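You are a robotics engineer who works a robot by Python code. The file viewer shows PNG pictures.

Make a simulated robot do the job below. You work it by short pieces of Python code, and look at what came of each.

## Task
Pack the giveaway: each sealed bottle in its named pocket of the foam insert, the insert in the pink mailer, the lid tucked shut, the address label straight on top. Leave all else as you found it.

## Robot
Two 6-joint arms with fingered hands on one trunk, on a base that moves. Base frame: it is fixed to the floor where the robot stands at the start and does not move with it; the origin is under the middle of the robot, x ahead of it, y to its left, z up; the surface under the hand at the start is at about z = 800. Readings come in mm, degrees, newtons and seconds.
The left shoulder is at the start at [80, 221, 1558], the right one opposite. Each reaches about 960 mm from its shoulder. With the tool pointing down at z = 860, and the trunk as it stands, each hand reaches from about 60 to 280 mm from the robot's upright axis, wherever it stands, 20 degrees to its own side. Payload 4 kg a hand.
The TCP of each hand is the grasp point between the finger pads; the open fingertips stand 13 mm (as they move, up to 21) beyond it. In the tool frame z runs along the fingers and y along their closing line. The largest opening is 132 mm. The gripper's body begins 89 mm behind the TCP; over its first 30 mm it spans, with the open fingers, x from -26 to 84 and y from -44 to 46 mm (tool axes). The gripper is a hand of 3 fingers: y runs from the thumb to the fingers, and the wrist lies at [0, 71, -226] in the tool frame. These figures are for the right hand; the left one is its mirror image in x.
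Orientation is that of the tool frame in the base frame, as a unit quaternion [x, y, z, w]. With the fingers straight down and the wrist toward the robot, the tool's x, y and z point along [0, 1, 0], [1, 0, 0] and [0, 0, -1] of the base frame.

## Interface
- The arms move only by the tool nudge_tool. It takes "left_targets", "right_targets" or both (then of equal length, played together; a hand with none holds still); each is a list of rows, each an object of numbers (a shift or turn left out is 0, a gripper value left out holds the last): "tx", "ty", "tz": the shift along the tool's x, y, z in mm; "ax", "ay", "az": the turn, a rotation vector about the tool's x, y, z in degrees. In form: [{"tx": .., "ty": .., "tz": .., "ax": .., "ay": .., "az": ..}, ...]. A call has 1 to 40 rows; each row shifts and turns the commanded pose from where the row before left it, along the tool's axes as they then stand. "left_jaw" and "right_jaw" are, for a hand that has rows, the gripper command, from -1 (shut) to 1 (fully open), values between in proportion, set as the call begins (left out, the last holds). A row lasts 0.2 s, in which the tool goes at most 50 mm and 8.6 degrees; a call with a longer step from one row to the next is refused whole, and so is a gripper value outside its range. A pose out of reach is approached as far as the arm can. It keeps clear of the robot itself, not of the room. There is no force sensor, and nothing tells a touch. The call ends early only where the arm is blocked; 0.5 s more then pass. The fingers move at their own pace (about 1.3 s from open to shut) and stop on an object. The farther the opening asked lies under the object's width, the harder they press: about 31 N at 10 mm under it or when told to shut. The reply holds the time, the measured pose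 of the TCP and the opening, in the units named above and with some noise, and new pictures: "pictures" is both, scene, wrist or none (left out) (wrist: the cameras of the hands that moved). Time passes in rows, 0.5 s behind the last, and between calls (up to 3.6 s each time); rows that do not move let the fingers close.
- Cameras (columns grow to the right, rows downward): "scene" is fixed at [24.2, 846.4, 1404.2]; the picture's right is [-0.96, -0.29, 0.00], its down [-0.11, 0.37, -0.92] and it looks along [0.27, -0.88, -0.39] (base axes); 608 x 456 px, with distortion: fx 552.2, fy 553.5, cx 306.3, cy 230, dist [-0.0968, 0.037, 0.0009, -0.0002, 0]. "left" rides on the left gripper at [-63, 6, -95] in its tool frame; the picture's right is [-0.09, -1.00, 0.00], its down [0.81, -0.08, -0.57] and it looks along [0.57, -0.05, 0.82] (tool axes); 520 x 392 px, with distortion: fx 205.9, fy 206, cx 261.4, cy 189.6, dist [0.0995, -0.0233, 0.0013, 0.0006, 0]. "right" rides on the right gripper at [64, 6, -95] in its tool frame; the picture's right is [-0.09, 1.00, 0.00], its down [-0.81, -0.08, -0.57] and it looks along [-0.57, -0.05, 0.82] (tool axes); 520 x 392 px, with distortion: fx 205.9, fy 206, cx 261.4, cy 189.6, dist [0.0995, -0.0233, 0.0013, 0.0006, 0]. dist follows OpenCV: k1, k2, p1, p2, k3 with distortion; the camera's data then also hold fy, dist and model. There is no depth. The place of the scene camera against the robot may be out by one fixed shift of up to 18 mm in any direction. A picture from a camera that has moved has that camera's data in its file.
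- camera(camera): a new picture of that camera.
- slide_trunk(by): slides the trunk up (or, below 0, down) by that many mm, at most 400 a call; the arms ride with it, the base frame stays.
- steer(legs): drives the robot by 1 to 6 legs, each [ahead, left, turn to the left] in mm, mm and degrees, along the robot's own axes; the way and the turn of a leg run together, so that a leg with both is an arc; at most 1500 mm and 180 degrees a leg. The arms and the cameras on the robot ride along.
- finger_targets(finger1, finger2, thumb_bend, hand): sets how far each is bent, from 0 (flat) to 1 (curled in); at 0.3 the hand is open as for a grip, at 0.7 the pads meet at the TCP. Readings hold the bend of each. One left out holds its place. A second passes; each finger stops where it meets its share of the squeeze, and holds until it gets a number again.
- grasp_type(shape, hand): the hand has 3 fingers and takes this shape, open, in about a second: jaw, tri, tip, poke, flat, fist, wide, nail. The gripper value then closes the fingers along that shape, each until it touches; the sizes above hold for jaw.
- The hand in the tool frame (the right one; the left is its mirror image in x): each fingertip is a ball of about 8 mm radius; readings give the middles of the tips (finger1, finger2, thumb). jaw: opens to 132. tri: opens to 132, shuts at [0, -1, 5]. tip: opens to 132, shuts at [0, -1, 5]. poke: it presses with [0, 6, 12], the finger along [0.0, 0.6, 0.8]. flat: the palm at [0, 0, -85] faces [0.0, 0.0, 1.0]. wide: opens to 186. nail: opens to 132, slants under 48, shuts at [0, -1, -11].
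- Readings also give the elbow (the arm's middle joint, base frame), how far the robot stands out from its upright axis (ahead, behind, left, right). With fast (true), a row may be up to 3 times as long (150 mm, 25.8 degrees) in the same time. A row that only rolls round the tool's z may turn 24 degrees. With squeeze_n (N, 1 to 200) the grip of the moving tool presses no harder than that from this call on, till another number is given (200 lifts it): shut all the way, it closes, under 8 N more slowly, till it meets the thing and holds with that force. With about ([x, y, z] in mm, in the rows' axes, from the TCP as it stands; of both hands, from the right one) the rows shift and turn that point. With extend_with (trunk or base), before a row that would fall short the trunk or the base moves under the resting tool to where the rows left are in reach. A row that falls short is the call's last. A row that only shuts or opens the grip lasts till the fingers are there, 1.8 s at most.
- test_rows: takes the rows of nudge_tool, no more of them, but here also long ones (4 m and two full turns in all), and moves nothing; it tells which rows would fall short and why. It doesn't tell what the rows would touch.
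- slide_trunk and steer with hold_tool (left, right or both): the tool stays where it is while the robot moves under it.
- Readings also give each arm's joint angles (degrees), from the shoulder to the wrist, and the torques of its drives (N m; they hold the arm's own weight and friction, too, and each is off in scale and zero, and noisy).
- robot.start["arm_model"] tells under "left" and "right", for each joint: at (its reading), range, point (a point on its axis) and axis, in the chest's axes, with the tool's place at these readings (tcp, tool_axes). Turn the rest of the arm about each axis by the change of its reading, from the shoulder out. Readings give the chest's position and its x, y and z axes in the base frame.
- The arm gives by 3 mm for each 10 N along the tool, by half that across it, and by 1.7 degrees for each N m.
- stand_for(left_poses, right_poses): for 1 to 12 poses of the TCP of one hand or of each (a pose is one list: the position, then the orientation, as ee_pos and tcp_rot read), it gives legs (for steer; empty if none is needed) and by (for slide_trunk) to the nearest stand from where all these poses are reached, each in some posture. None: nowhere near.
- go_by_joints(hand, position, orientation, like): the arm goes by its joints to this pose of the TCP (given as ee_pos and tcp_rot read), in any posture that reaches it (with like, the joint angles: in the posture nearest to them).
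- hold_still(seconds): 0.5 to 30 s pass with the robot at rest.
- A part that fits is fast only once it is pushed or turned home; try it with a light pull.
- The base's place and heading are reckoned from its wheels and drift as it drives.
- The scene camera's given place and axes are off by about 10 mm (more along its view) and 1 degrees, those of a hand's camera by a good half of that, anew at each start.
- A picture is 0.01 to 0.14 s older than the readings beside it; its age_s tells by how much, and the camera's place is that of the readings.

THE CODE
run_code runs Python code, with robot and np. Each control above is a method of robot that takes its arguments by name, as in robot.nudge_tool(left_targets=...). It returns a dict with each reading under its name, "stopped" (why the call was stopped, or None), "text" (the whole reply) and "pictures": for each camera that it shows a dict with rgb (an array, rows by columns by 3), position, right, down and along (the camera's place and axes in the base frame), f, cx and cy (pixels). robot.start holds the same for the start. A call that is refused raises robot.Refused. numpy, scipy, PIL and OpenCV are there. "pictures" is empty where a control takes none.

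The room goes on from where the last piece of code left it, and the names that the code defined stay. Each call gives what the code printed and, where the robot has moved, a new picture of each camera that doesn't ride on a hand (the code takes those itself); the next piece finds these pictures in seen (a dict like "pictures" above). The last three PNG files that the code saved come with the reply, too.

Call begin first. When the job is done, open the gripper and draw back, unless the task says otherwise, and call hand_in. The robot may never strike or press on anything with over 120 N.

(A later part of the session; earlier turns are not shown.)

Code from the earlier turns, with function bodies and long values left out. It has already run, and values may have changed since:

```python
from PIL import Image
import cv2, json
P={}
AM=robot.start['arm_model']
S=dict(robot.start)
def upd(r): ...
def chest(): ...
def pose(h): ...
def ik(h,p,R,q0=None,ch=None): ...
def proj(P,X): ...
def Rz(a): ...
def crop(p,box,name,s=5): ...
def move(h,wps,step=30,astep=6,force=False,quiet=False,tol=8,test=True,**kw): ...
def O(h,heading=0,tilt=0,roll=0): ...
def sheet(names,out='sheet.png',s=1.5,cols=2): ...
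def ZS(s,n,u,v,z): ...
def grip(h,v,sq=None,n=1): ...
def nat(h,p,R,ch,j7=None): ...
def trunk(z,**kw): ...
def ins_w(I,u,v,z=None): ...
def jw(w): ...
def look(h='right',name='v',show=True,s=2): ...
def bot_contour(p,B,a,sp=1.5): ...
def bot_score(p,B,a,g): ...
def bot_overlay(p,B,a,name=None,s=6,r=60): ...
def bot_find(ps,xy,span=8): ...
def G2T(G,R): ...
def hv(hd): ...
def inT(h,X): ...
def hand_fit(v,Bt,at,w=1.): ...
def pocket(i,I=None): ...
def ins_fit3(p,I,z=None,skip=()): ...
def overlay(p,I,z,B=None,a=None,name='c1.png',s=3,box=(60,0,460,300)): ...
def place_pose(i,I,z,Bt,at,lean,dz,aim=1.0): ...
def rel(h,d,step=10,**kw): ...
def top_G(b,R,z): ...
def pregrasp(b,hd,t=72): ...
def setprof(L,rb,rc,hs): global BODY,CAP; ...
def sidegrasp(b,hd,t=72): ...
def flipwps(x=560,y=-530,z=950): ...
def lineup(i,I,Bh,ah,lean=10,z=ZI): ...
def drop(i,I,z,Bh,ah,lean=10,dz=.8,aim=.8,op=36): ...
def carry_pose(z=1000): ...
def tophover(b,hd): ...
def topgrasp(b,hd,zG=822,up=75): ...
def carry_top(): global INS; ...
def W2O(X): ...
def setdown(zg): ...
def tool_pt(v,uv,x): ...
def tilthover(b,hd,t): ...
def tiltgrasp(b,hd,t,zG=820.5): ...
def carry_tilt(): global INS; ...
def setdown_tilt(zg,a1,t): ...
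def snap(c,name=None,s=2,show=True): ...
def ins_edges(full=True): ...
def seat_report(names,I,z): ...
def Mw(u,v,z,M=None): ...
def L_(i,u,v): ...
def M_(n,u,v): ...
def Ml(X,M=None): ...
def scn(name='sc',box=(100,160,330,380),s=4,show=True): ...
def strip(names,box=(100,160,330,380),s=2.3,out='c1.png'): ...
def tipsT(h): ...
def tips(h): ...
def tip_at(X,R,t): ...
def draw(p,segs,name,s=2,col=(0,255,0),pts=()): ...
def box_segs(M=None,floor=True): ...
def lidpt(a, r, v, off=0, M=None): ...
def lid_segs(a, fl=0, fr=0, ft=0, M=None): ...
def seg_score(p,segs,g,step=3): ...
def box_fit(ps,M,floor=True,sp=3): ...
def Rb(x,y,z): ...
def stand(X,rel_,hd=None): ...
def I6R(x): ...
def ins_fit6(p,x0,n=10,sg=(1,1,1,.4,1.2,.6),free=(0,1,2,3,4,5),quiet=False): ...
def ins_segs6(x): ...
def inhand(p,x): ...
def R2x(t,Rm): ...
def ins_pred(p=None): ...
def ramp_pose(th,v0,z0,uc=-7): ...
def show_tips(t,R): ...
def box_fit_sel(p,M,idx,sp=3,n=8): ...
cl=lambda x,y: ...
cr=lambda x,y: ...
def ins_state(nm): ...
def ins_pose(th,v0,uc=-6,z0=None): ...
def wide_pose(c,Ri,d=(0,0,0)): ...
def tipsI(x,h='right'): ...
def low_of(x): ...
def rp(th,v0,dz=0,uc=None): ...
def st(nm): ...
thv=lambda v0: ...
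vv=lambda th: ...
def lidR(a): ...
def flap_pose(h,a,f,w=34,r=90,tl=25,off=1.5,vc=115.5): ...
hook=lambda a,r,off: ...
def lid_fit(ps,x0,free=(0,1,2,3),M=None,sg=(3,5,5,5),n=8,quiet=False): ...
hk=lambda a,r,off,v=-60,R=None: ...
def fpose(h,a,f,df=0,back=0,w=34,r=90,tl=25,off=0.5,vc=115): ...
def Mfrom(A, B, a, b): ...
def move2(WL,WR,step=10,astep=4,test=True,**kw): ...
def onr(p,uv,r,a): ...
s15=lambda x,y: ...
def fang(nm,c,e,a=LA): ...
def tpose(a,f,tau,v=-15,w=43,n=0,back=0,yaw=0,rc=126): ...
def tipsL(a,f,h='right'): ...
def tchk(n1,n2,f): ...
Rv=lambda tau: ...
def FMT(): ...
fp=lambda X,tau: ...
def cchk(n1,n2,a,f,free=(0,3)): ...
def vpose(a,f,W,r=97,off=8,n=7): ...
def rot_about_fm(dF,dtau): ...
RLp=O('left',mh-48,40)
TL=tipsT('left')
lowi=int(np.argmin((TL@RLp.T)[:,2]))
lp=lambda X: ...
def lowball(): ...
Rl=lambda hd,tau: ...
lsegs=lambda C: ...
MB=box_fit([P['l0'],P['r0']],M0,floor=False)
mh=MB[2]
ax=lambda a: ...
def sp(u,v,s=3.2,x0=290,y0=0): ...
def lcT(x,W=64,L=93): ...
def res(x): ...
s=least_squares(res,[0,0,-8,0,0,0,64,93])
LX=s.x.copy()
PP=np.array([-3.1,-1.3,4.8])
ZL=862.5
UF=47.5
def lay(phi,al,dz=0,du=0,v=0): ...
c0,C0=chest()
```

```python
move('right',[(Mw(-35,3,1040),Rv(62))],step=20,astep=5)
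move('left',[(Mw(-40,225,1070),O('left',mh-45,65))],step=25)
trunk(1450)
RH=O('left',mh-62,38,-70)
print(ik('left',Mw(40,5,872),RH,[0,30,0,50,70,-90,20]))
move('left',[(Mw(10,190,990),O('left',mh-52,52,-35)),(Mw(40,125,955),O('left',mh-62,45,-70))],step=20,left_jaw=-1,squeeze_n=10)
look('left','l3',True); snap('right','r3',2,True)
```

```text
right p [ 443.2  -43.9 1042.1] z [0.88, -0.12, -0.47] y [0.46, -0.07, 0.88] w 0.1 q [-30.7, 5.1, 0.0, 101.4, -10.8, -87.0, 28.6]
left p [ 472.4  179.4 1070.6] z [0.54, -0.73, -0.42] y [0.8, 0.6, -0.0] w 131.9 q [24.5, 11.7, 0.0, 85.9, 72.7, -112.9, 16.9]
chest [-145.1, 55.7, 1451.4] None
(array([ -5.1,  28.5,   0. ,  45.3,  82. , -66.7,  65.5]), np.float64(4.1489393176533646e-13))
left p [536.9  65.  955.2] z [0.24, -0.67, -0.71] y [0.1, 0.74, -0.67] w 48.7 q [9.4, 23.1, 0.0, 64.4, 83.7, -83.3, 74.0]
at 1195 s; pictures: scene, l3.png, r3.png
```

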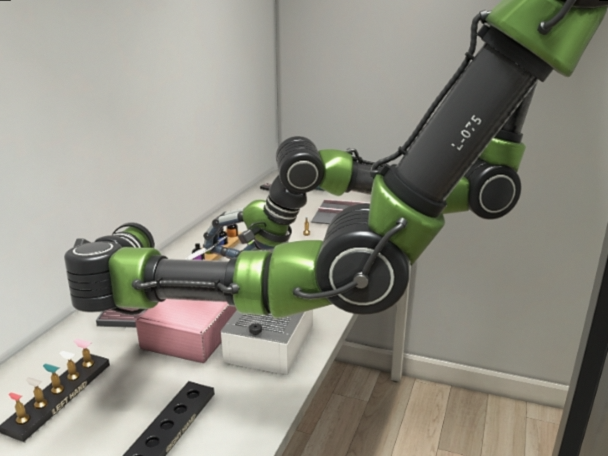

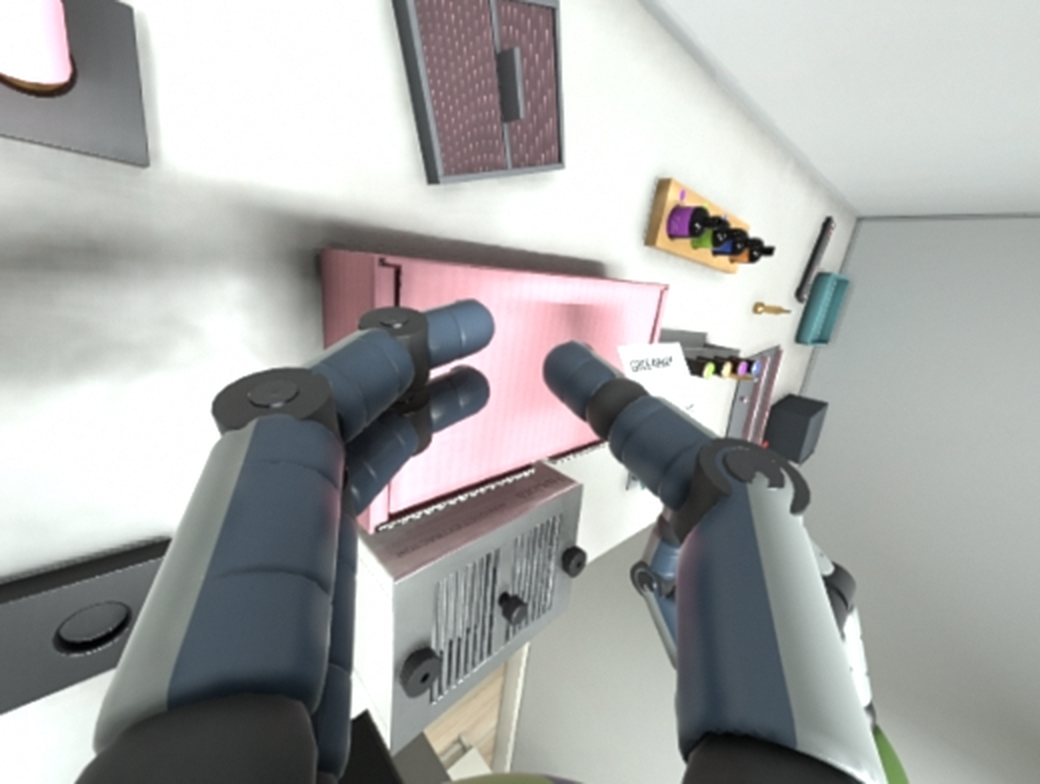

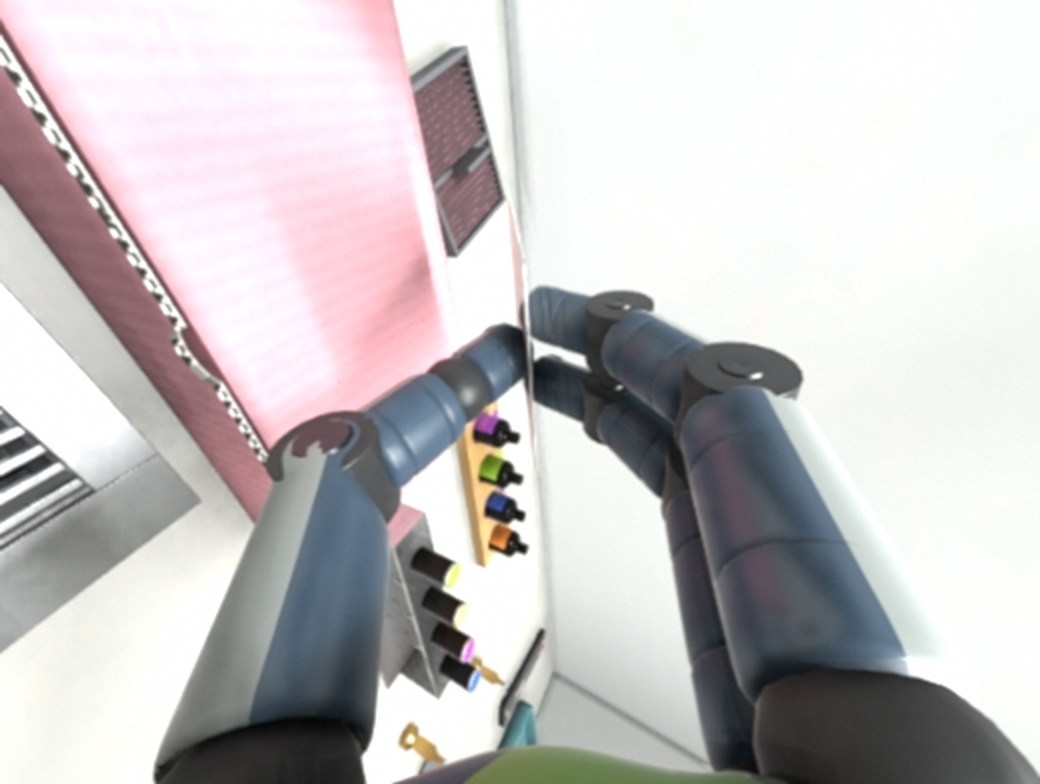

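```python
def lseg():
    t,R=pose('right'); C=t+lcT(LX,*LX[6:])@R.T; return [(C[0],C[1]),(C[1],C[3]),(C[3],C[2]),(C[2],C[0])],C
move('right',[lay(32,35,dz=30),lay(32,35,dz=10)],step=10)
move('left',[(Mw(50,90,935),O('left',mh-62,52,-70))],step=15)
look('left','l4',False); snap('right','r4',2,False)
sg,C=lseg(); print([Ml(c).round(1) for c in C])
draw(P['l4'],box_segs(MB,False)+sg,'a.png'); draw(P['r4'],box_segs(MB,False)+sg,'b.png'); crop(P['l4'],(160,90,400,290),'c.png',4)
```

```text
right p [460.5 -45.3 921.3] z [0.84, -0.12, -0.53] y [0.53, -0.08, 0.85] w 0.1 q [-29.0, 8.2, 0.0, 91.0, -8.5, -83.2, 28.1]
left p [542.   28.6 933.3] z [0.26, -0.74, -0.62] y [0.13, 0.66, -0.74] w 0.0 q [6.7, 25.7, 0.0, 52.5, 92.0, -81.2, 62.3]
[array([ 46.9,  32.5, 872.8]), array([ 45.3, -31.3, 870.4]), array([-29.9,  32.5, 926.7]), array([-31.5, -31.4, 924.3])]
at 1199 s; pictures: scene, a.png, b.png, c.png
```

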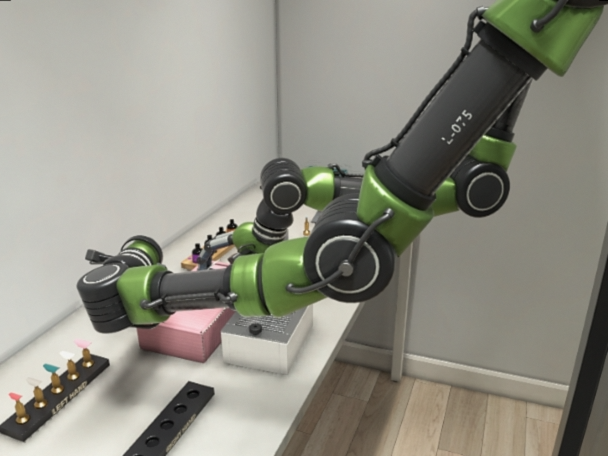

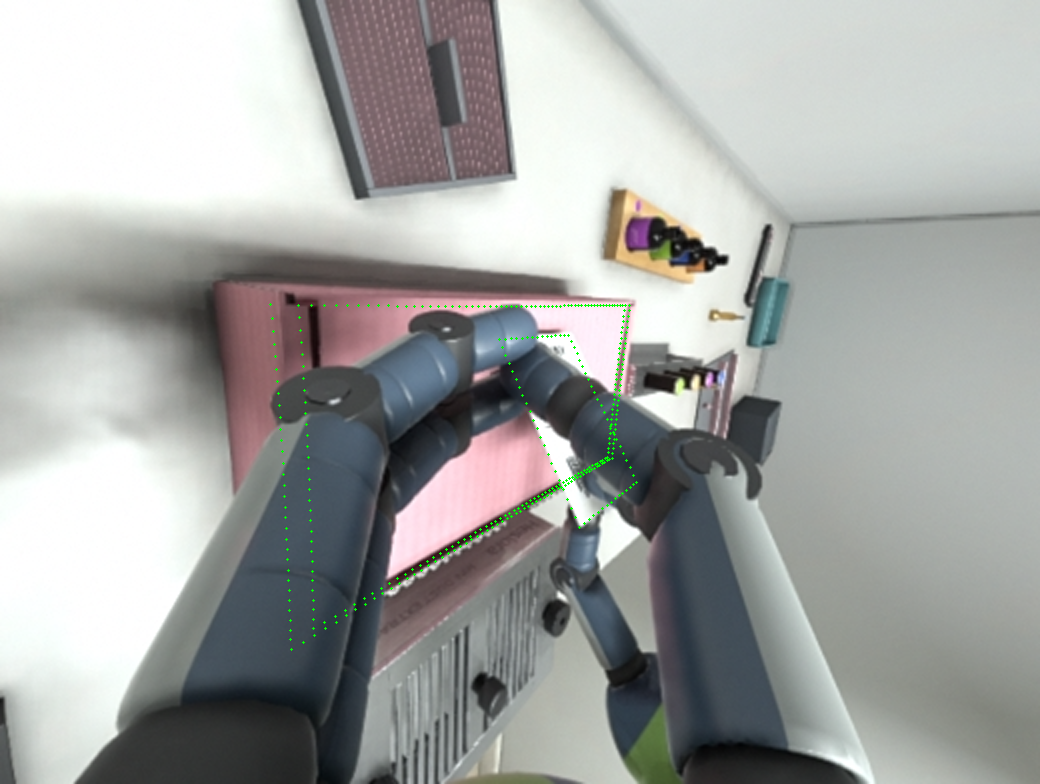

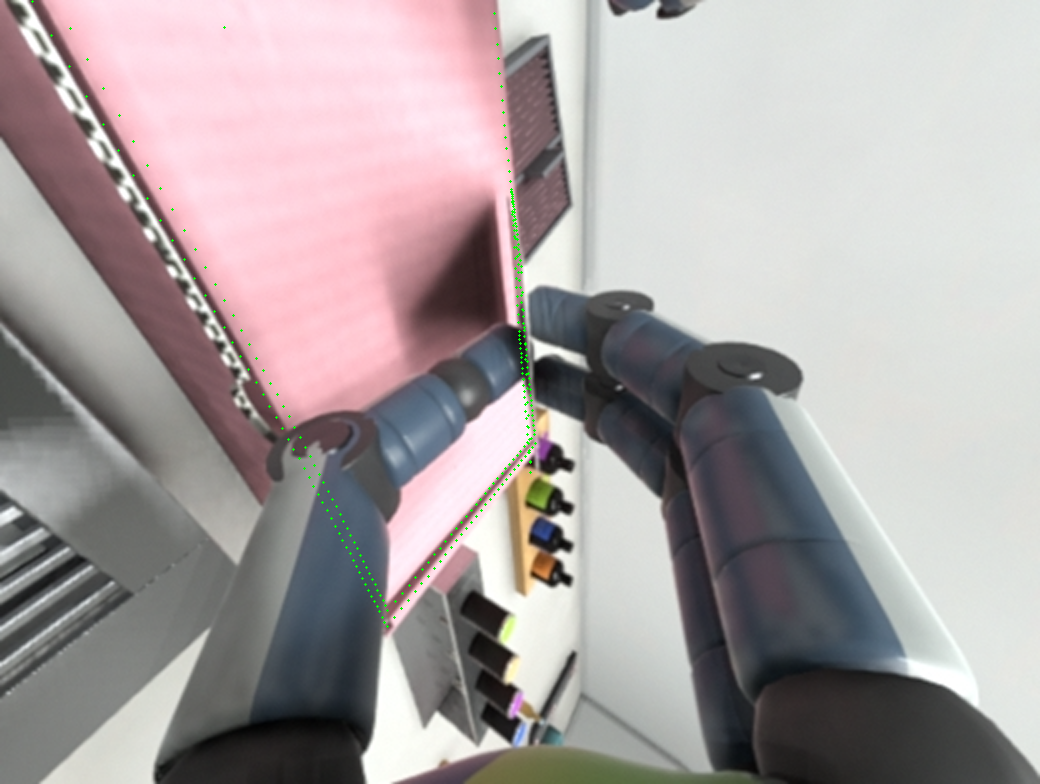

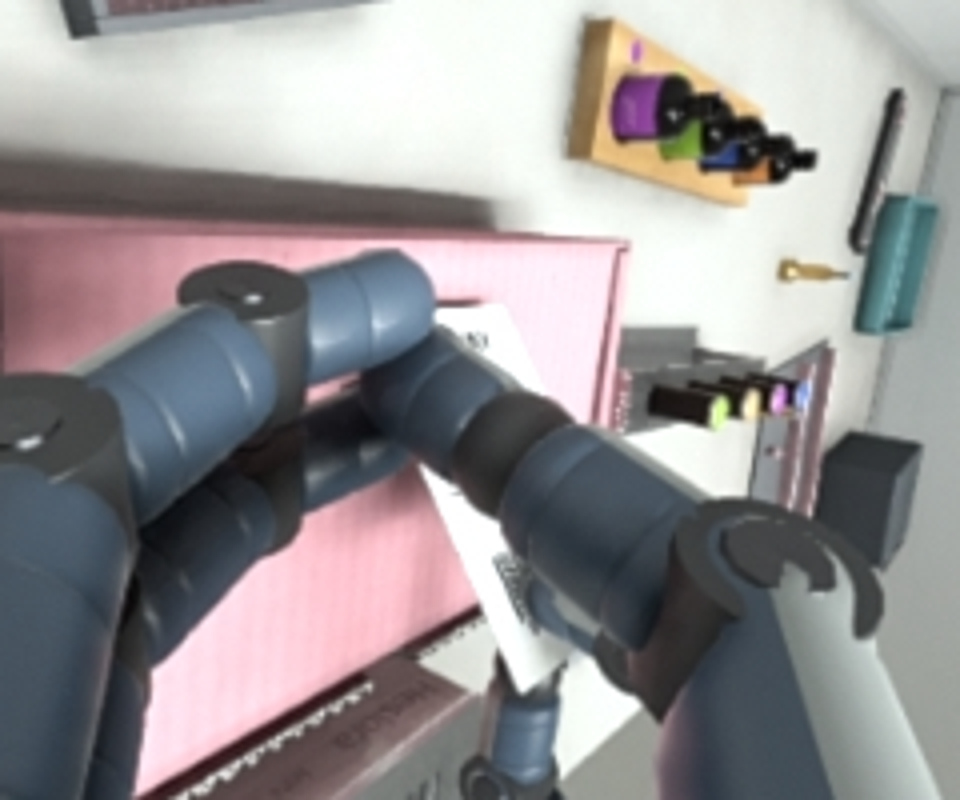

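```python
def lay(phi,al,dz=0,du=0,v=0,yaw=0):
    R=Rz(yaw)@Rv(90-phi)@Rz(-2.6); a=np.radians(al)
    X=Mw(UF-80*np.cos(a)+du,v,ZL+80*np.sin(a)+dz); return (X-R@PP,R)
move('right',[lay(32,35,dz=8)],step=10)
move('left',[(Mw(50,70,965),O('left',mh-62,42,-70))],step=15)
grip('left',jw(90),n=6)
look('left','l5',False); snap('right','r5',2,False)
sg,C=lseg(); print([Ml(c).round(1) for c in C])
draw(P['l5'],box_segs(MB,False)+sg,'a.png'); crop(P['l5'],(160,90,400,290),'c.png',4)
```

```text
right p [461.6 -46.7 919.4] z [0.84, -0.12, -0.53] y [0.53, -0.03, 0.85] w 0.1 q [-29.3, 8.6, 0.0, 90.2, -10.1, -83.7, 27.0]
left p [538.5   9.4 964.4] z [0.23, -0.63, -0.74] y [0.08, 0.77, -0.63] w 0.0 q [2.8, 23.5, 0.0, 67.4, 79.9, -76.9, 79.7]
[array([ 50.2,  30.4, 870.5]), array([ 49.6, -33.5, 870.7]), array([-26.8,  31.3, 924.1]), array([-27.4, -32.6, 924.3])]
at 1203 s; pictures: scene, a.png, c.png
```

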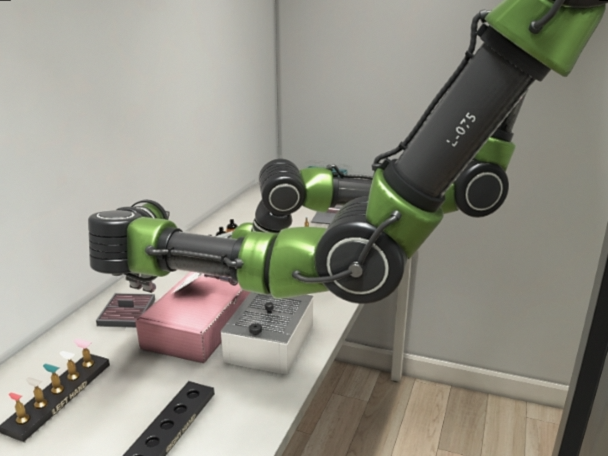

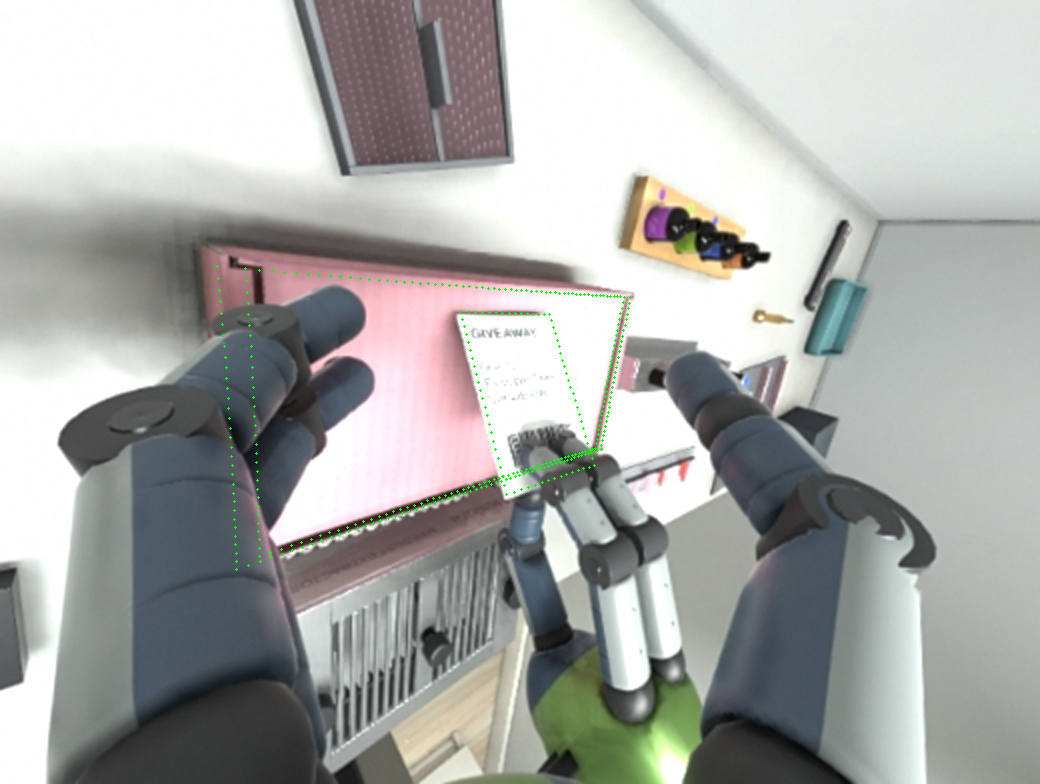

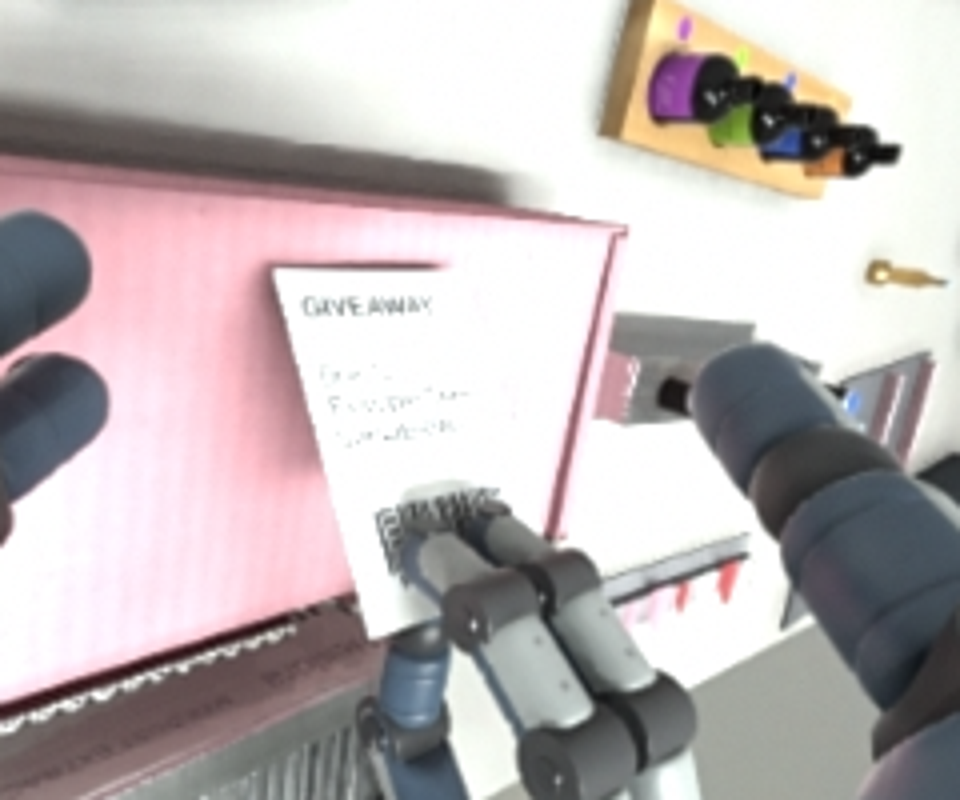

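```python
def rect(p,z=862,ur=(-90,90),vr=(-150,150),s=3.5):
    us=np.arange(ur[1],ur[0],-1/s); vs=np.arange(vr[1],vr[0],-1/s)
    V,U=np.meshgrid(vs,us); X=np.c_[U.ravel(),V.ravel(),np.zeros(U.size)]@Rz(MB[2]).T+np.r_[MB[:2],z]
    uv=proj(p,X).astype(np.float32).reshape(U.shape+(2,))
    im=cv2.remap(p['rgb'],uv[...,0],uv[...,1],cv2.INTER_CUBIC)
    for u in (-70,-47,0,47,66):
        y=int((ur[1]-u)*s); im[y,::8]=(0,160,0)
    for v in (-127,-32,0,32,127):
        x=int((vr[1]-v)*s); im[::8,x]=(0,160,0)
    return im
Image.fromarray(np.vstack([rect(P['l5']),rect(P['l0'])])).save('a.png')
Image.fromarray(np.vstack([rect(P['r0']),rect(P['l3'])])).save('b.png')
```

```text
at 1203 s; pictures: a.png, b.png
```

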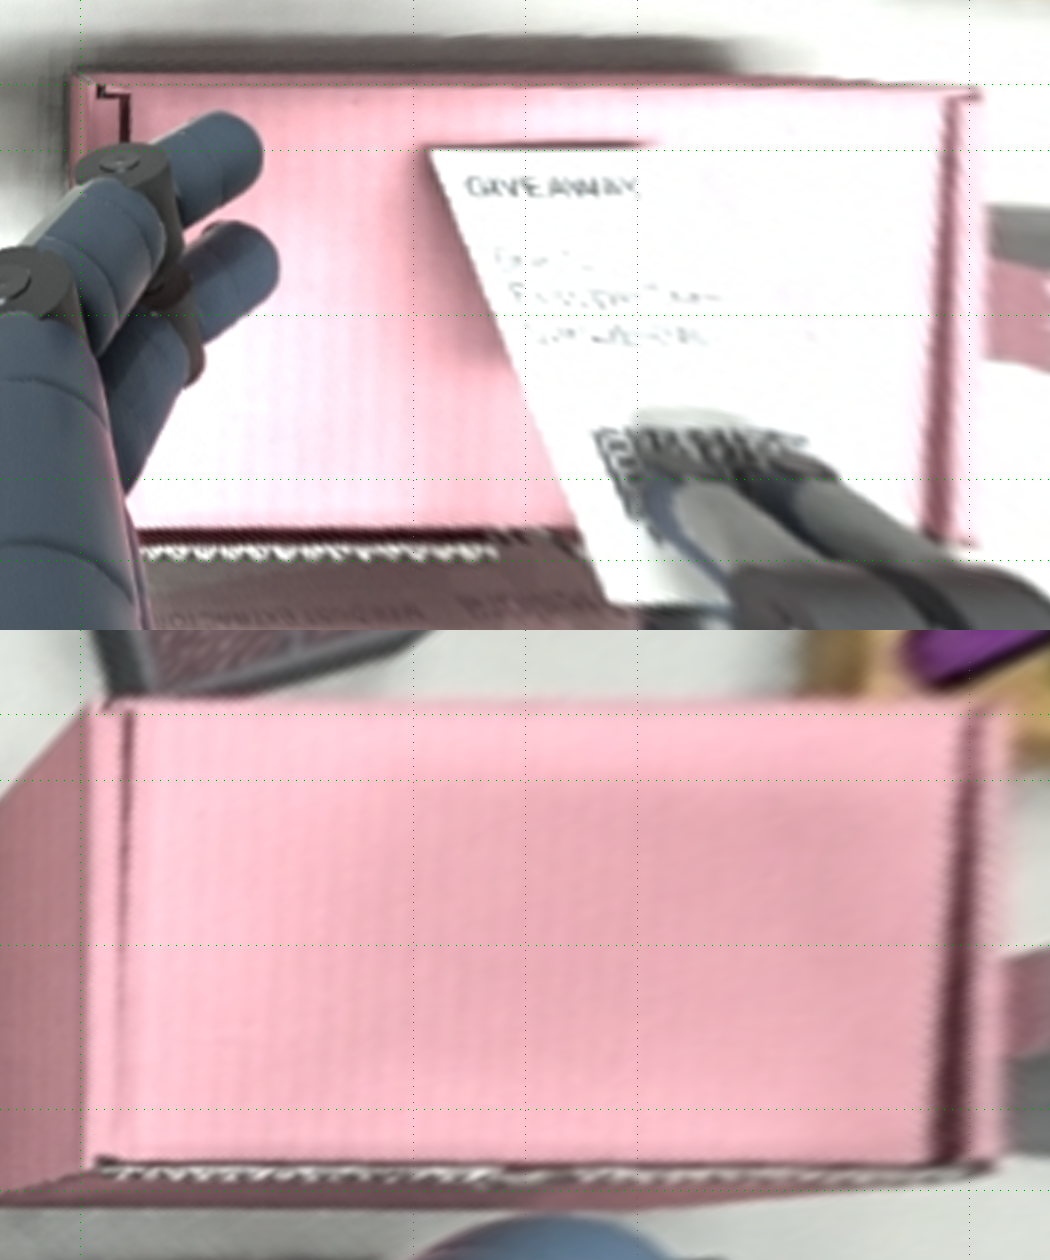

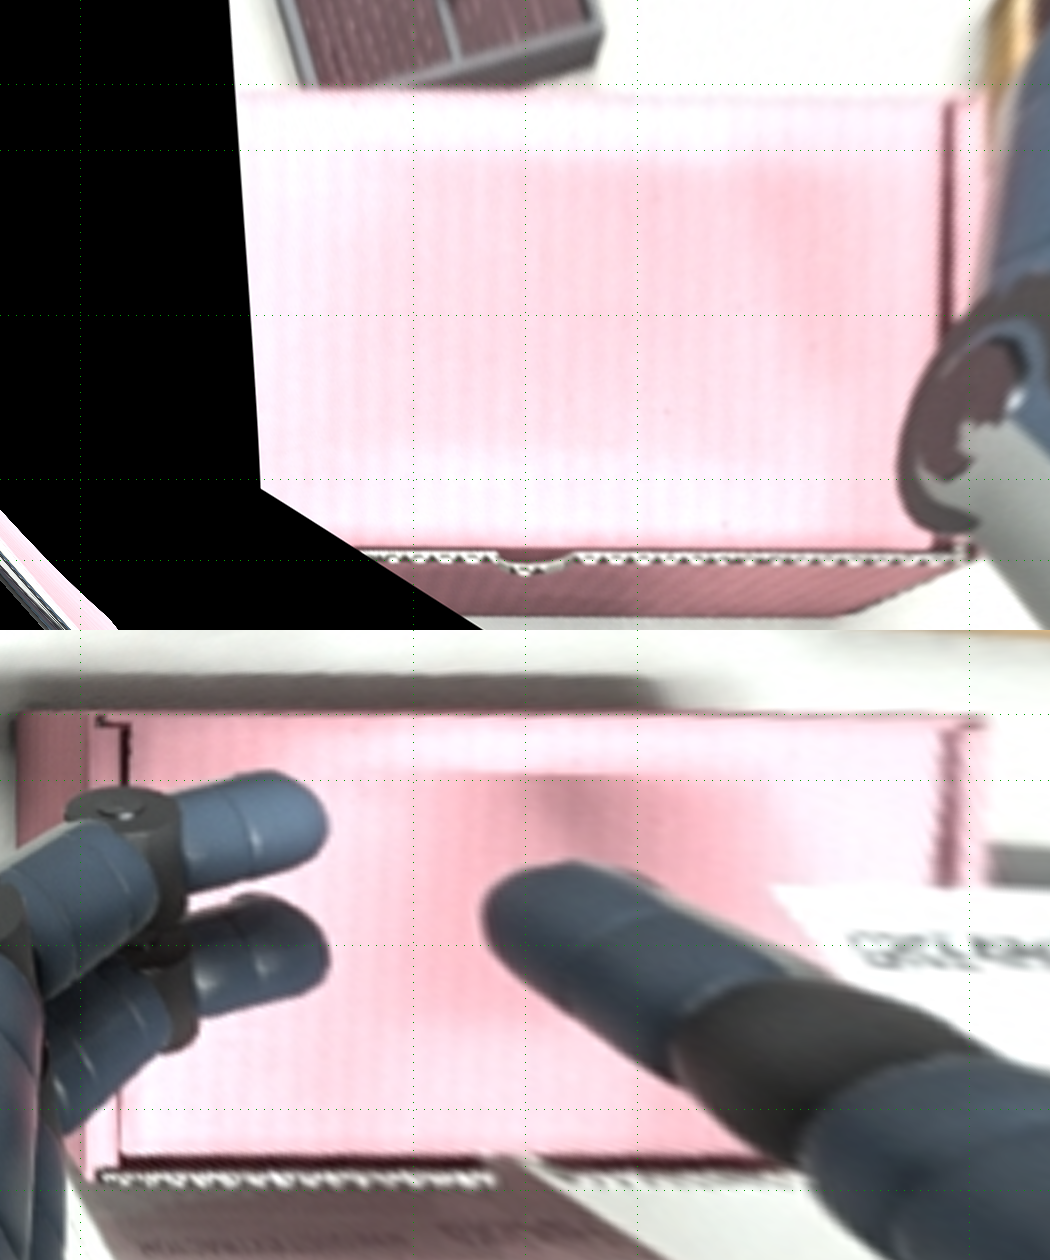

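```python
V0=-1.5
move('right',[lay(32,35,dz=3,v=V0,du=-1),lay(32,35,dz=0,v=V0,du=-1),lay(35,31,v=V0,du=-1)],step=3,astep=2)
look('left','l6',False); snap('right','r6',2,False)
move('right',[lay(38,27,v=V0,du=-1)],step=3,astep=2)
look('left','l7',False); snap('right','r7',2,False)
strip(['l6','l7'],box=(190,120,360,290),s=4,out='a.png'); strip(['r6','r7'],box=(150,60,360,290),s=3,out='b.png')
print(S['right_grip_width'],Ml(tips('right')[2]))
```

```text
right p [456.4 -46.9 908.3] z [0.81, -0.12, -0.57] y [0.57, -0.04, 0.82] w 0.1 q [-29.1, 9.2, 0.0, 88.7, -8.8, -85.3, 26.5]
right p [454.4 -46.8 903.6] z [0.78, -0.11, -0.61] y [0.61, -0.04, 0.79] w 0.1 q [-28.4, 10.1, 0.0, 88.0, -7.0, -88.1, 25.5]
0.1 [-28.3   0.8 895.6]
at 1206 s; pictures: scene, a.png, b.png
```

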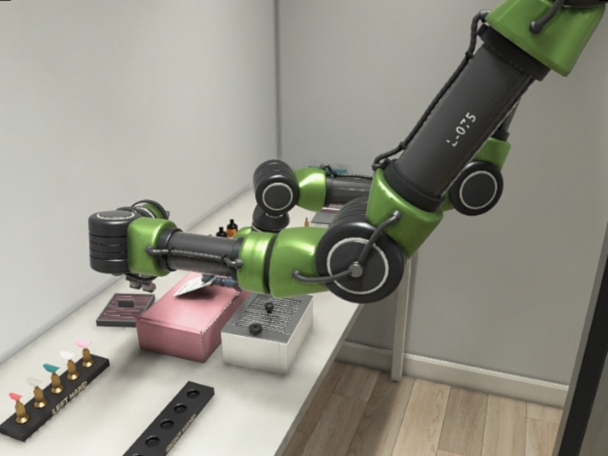

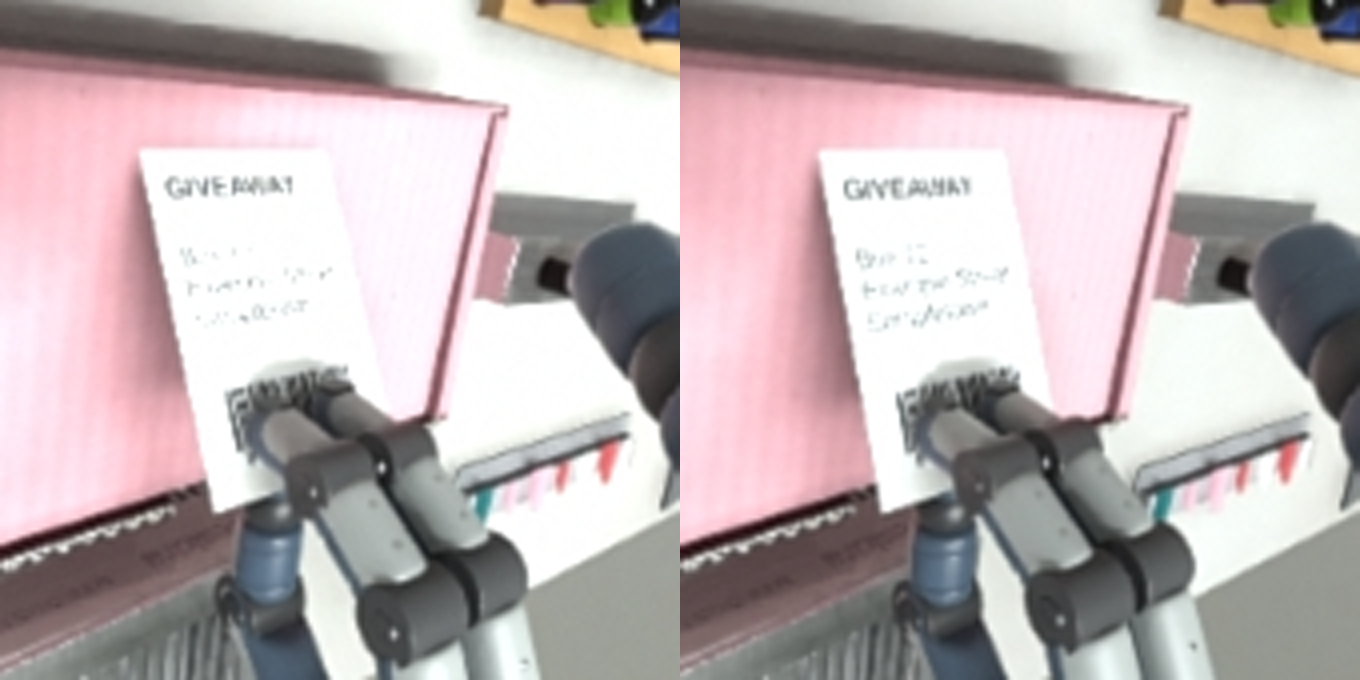

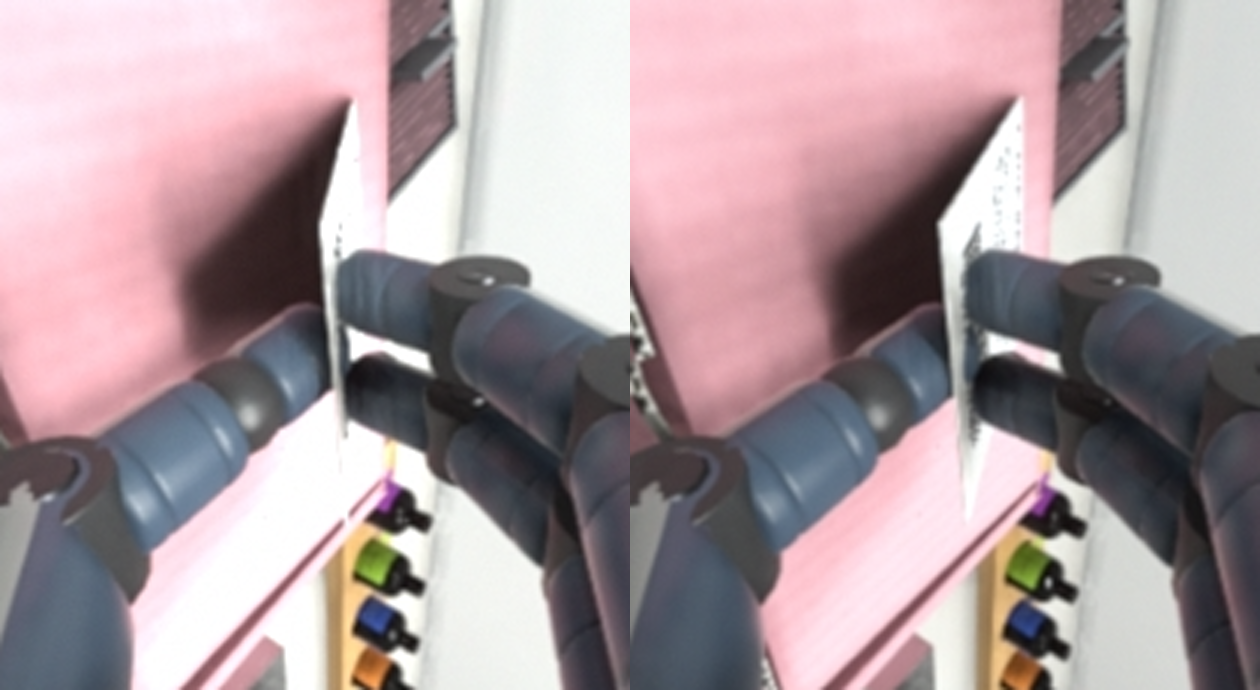

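```python
move('right',[lay(41,22,v=V0,du=-1)],step=2.5,astep=2)
look('left','l6',False); snap('right','r6',2,False)
move('right',[lay(44,17,v=V0,du=-1)],step=2.5,astep=2)
look('left','l7',False); snap('right','r7',2,False)
strip(['l6','l7'],box=(190,120,360,290),s=4,out='a.png'); strip(['r6','r7'],box=(110,60,360,290),s=2.7,out='b.png')
print(S['right_grip_width'],[Ml(t).round(1) for t in tips('right')])
Image.fromarray(rect(P['l7'])).save('c.png')
```

```text
right p [451.2 -46.2 897.7] z [0.75, -0.1, -0.66] y [0.66, -0.05, 0.75] w 0.1 q [-27.9, 11.2, 0.0, 86.8, -5.5, -90.6, 24.8]
right p [447.7 -44.2 889.3] z [0.71, -0.11, -0.7] y [0.69, -0.06, 0.72] w 0.1 q [-27.7, 12.3, 0.0, 85.1, -4.3, -92.8, 25.1]
0.1 [array([-26.5,  13.1, 889.8]), array([-26.4, -10.4, 891. ]), array([-36.8,   0.5, 879.9])]
at 1210 s; pictures: scene, a.png, b.png, c.png
```

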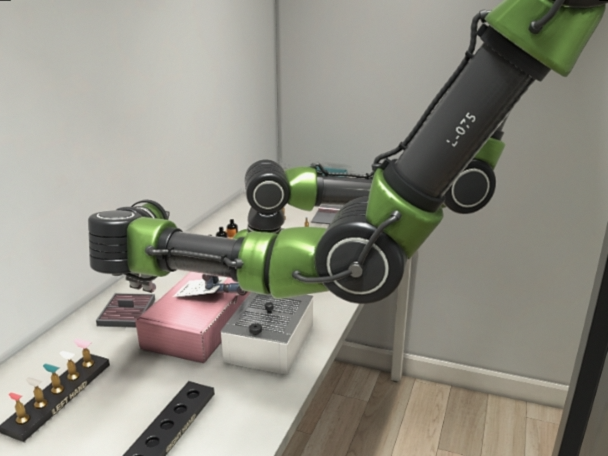

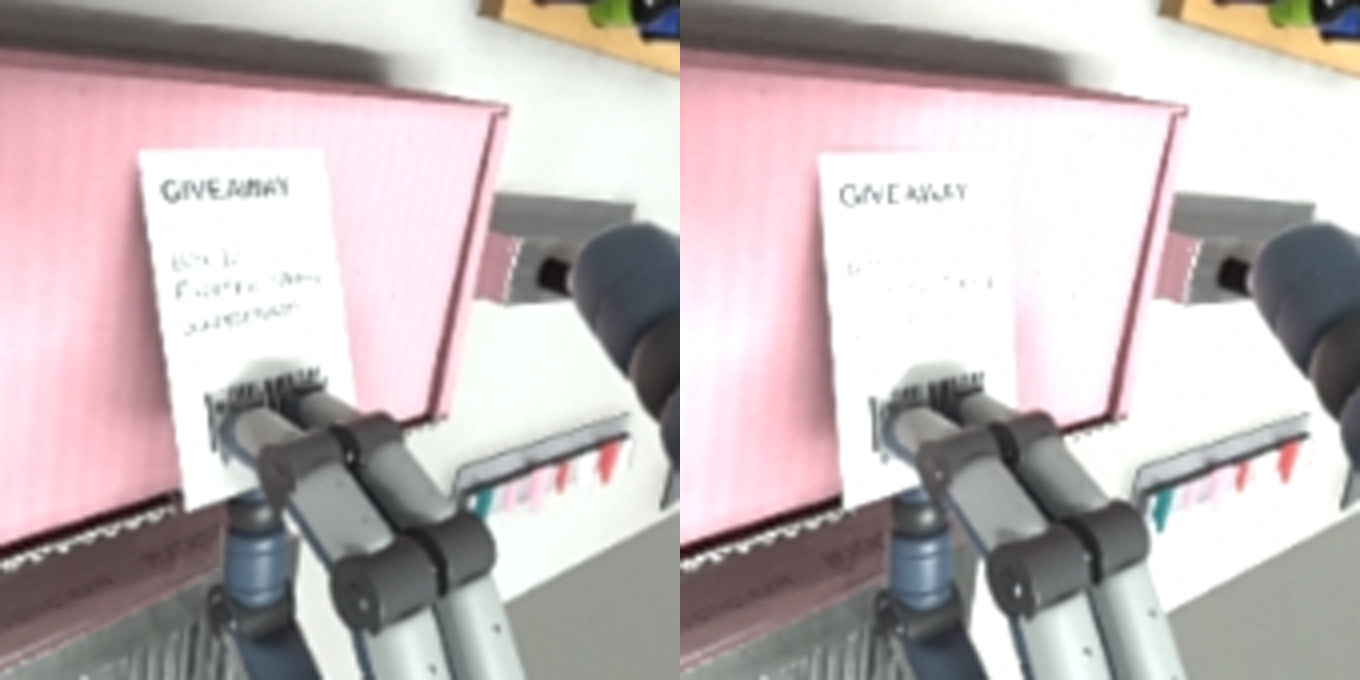

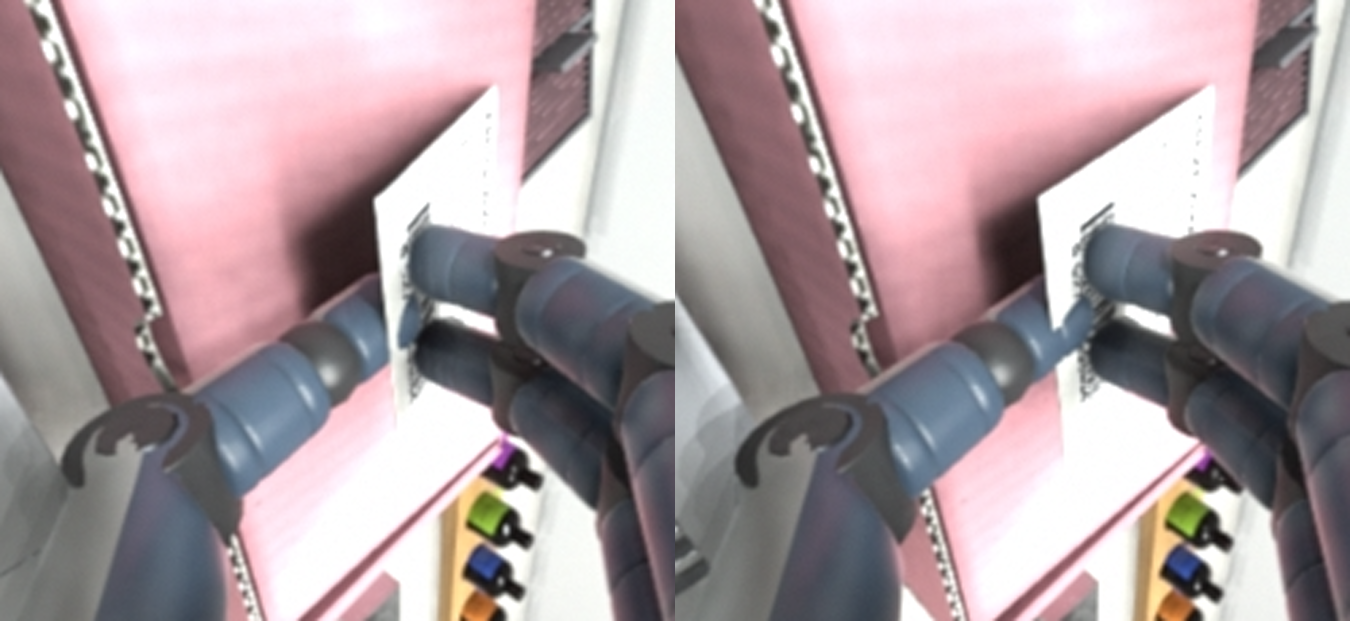

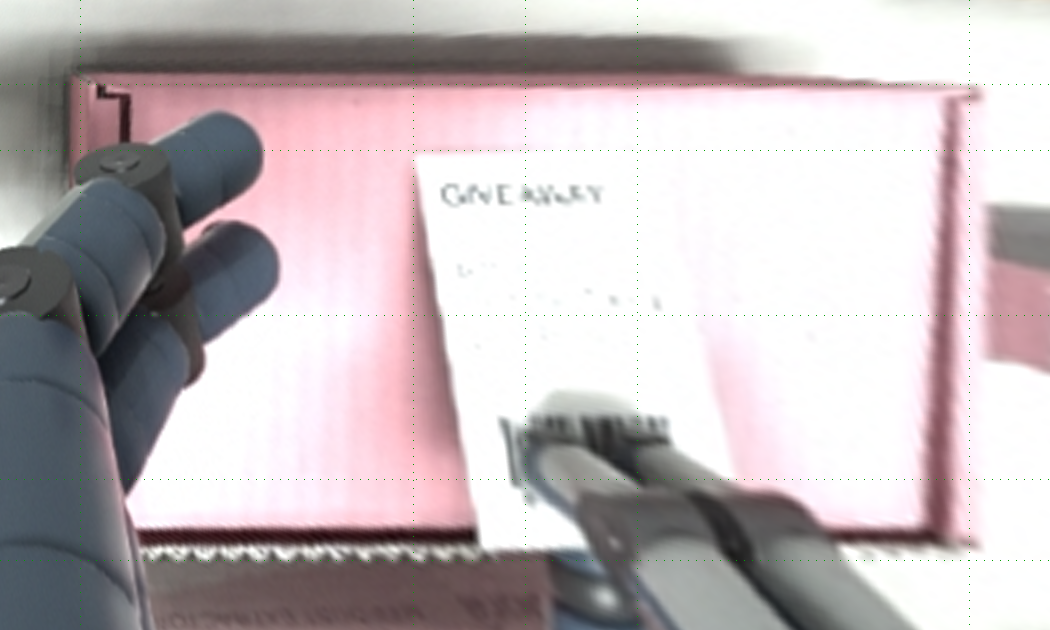

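```python
grip('left',-1,sq=12,n=12)
upd(robot.hold_still(seconds=.5))
TL=tipsT('left'); print(TL,S['left_grip_width'],S['right_grip_width'])
RH=O('left',mh-62,36,-68)
W_=TL@RH.T; li=int(np.argmin(W_[:,2])); print(li,(W_-W_[li])@Rz(mh))
lq=lambda X:(np.array(X)-RH@TL[li],RH)
move('left',[lq(Mw(38,25,920)),lq(Mw(34,0,895))],step=10)
look('left','l8',False); snap('right','r8',2,False)
sheet(['l8','r8'],'a.png',s=1.5)
print([Ml(t).round(1) for t in tips('left')])
```

```text
[[-11.7   3.3   4.1]
 [ 12.6   3.2   4.1]
 [  0.4  -3.3   1.9]] 0.1 0.1
1 [[23.3  4.2  5.3]
 [ 0.   0.   0. ]
 [11.3 -2.3  8. ]]
left p [523.3 -56.8 904.3] z [0.2, -0.56, -0.8] y [0.1, 0.83, -0.55] w 0.1 q [-5.6, 26.6, 0.0, 55.5, 76.7, -69.1, 73.7]
[array([ 57.5,   5. , 901.5]), array([ 34.2,   0.9, 896.1]), array([ 45.4,  -1.4, 904.2])]
at 1219 s; pictures: scene, a.png
```

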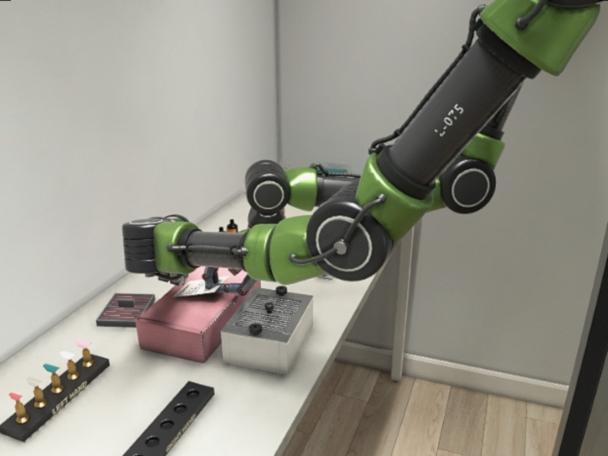

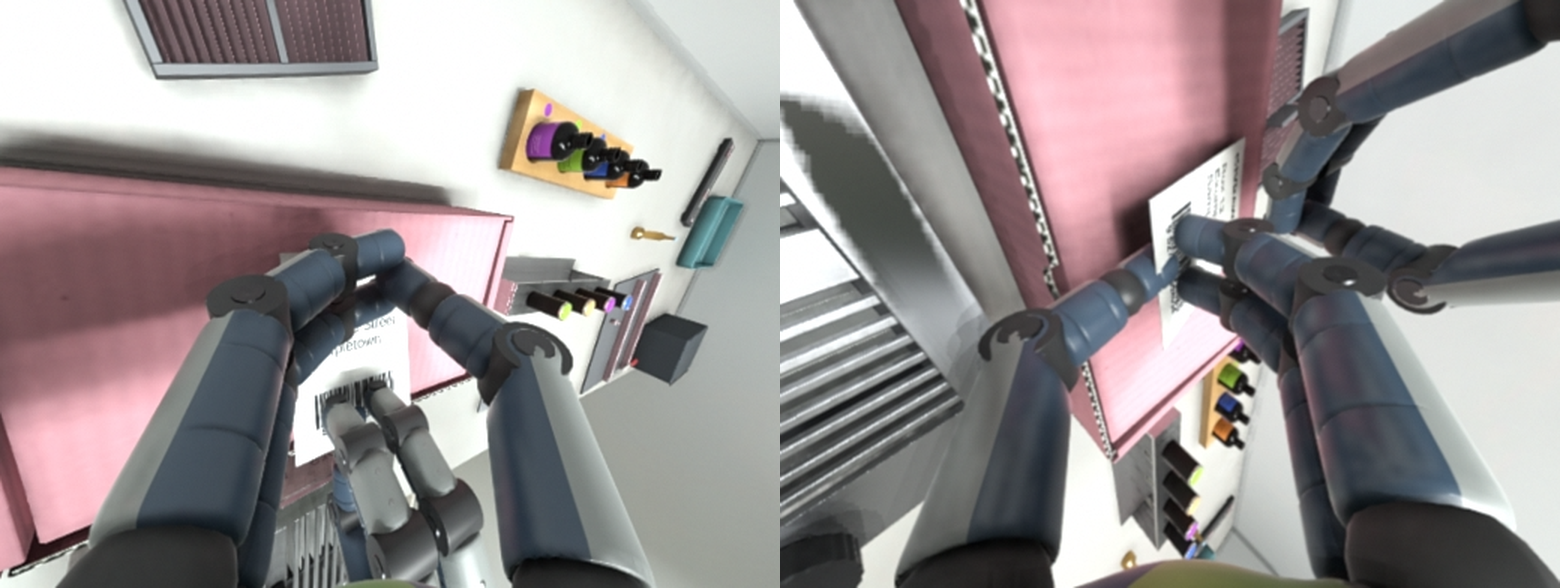

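```python
move('left',[lq(Mw(35,-1,880))],step=5)
for k in range(3):
    Rm=pose('left')[1]; d=Rm.T@np.array([0,0,-2.3])
    upd(robot.nudge_tool(left_targets=[dict(tx=d[0],ty=d[1],tz=d[2]),{}]))
    print(Ml(tips('left')[1]).round(1),S['left_joint torques'],Ml(pose('right')[0]).round(1))
look('left','l8',False); snap('right','r8',2,False)
strip(['l8','r8'],box=(150,70,400,330),s=2.8,out='a.png')
```

```text
left p [525.1 -57.9 888. ] z [0.2, -0.55, -0.81] y [0.1, 0.83, -0.55] w 0.1 q [-5.9, 27.9, 0.0, 50.9, 77.5, -68.0, 70.7]
[ 36.9  -1.  878.5] [1.05, 21.12, -0.32, 5.4, 0.64, -0.09, -0.07] [-32.9   3.2 888.9]
[ 35.   -0.7 875.2] [1.61, 19.72, -0.47, 4.57, 0.32, -0.15, -0.03] [-33.    3.2 888.8]
[ 36.1  -0.6 876.2] [1.23, 18.47, -0.38, 3.8, 0.03, -0.09, -0.01] [-33.6   2.5 889.6]
at 1223 s; pictures: scene, a.png
```

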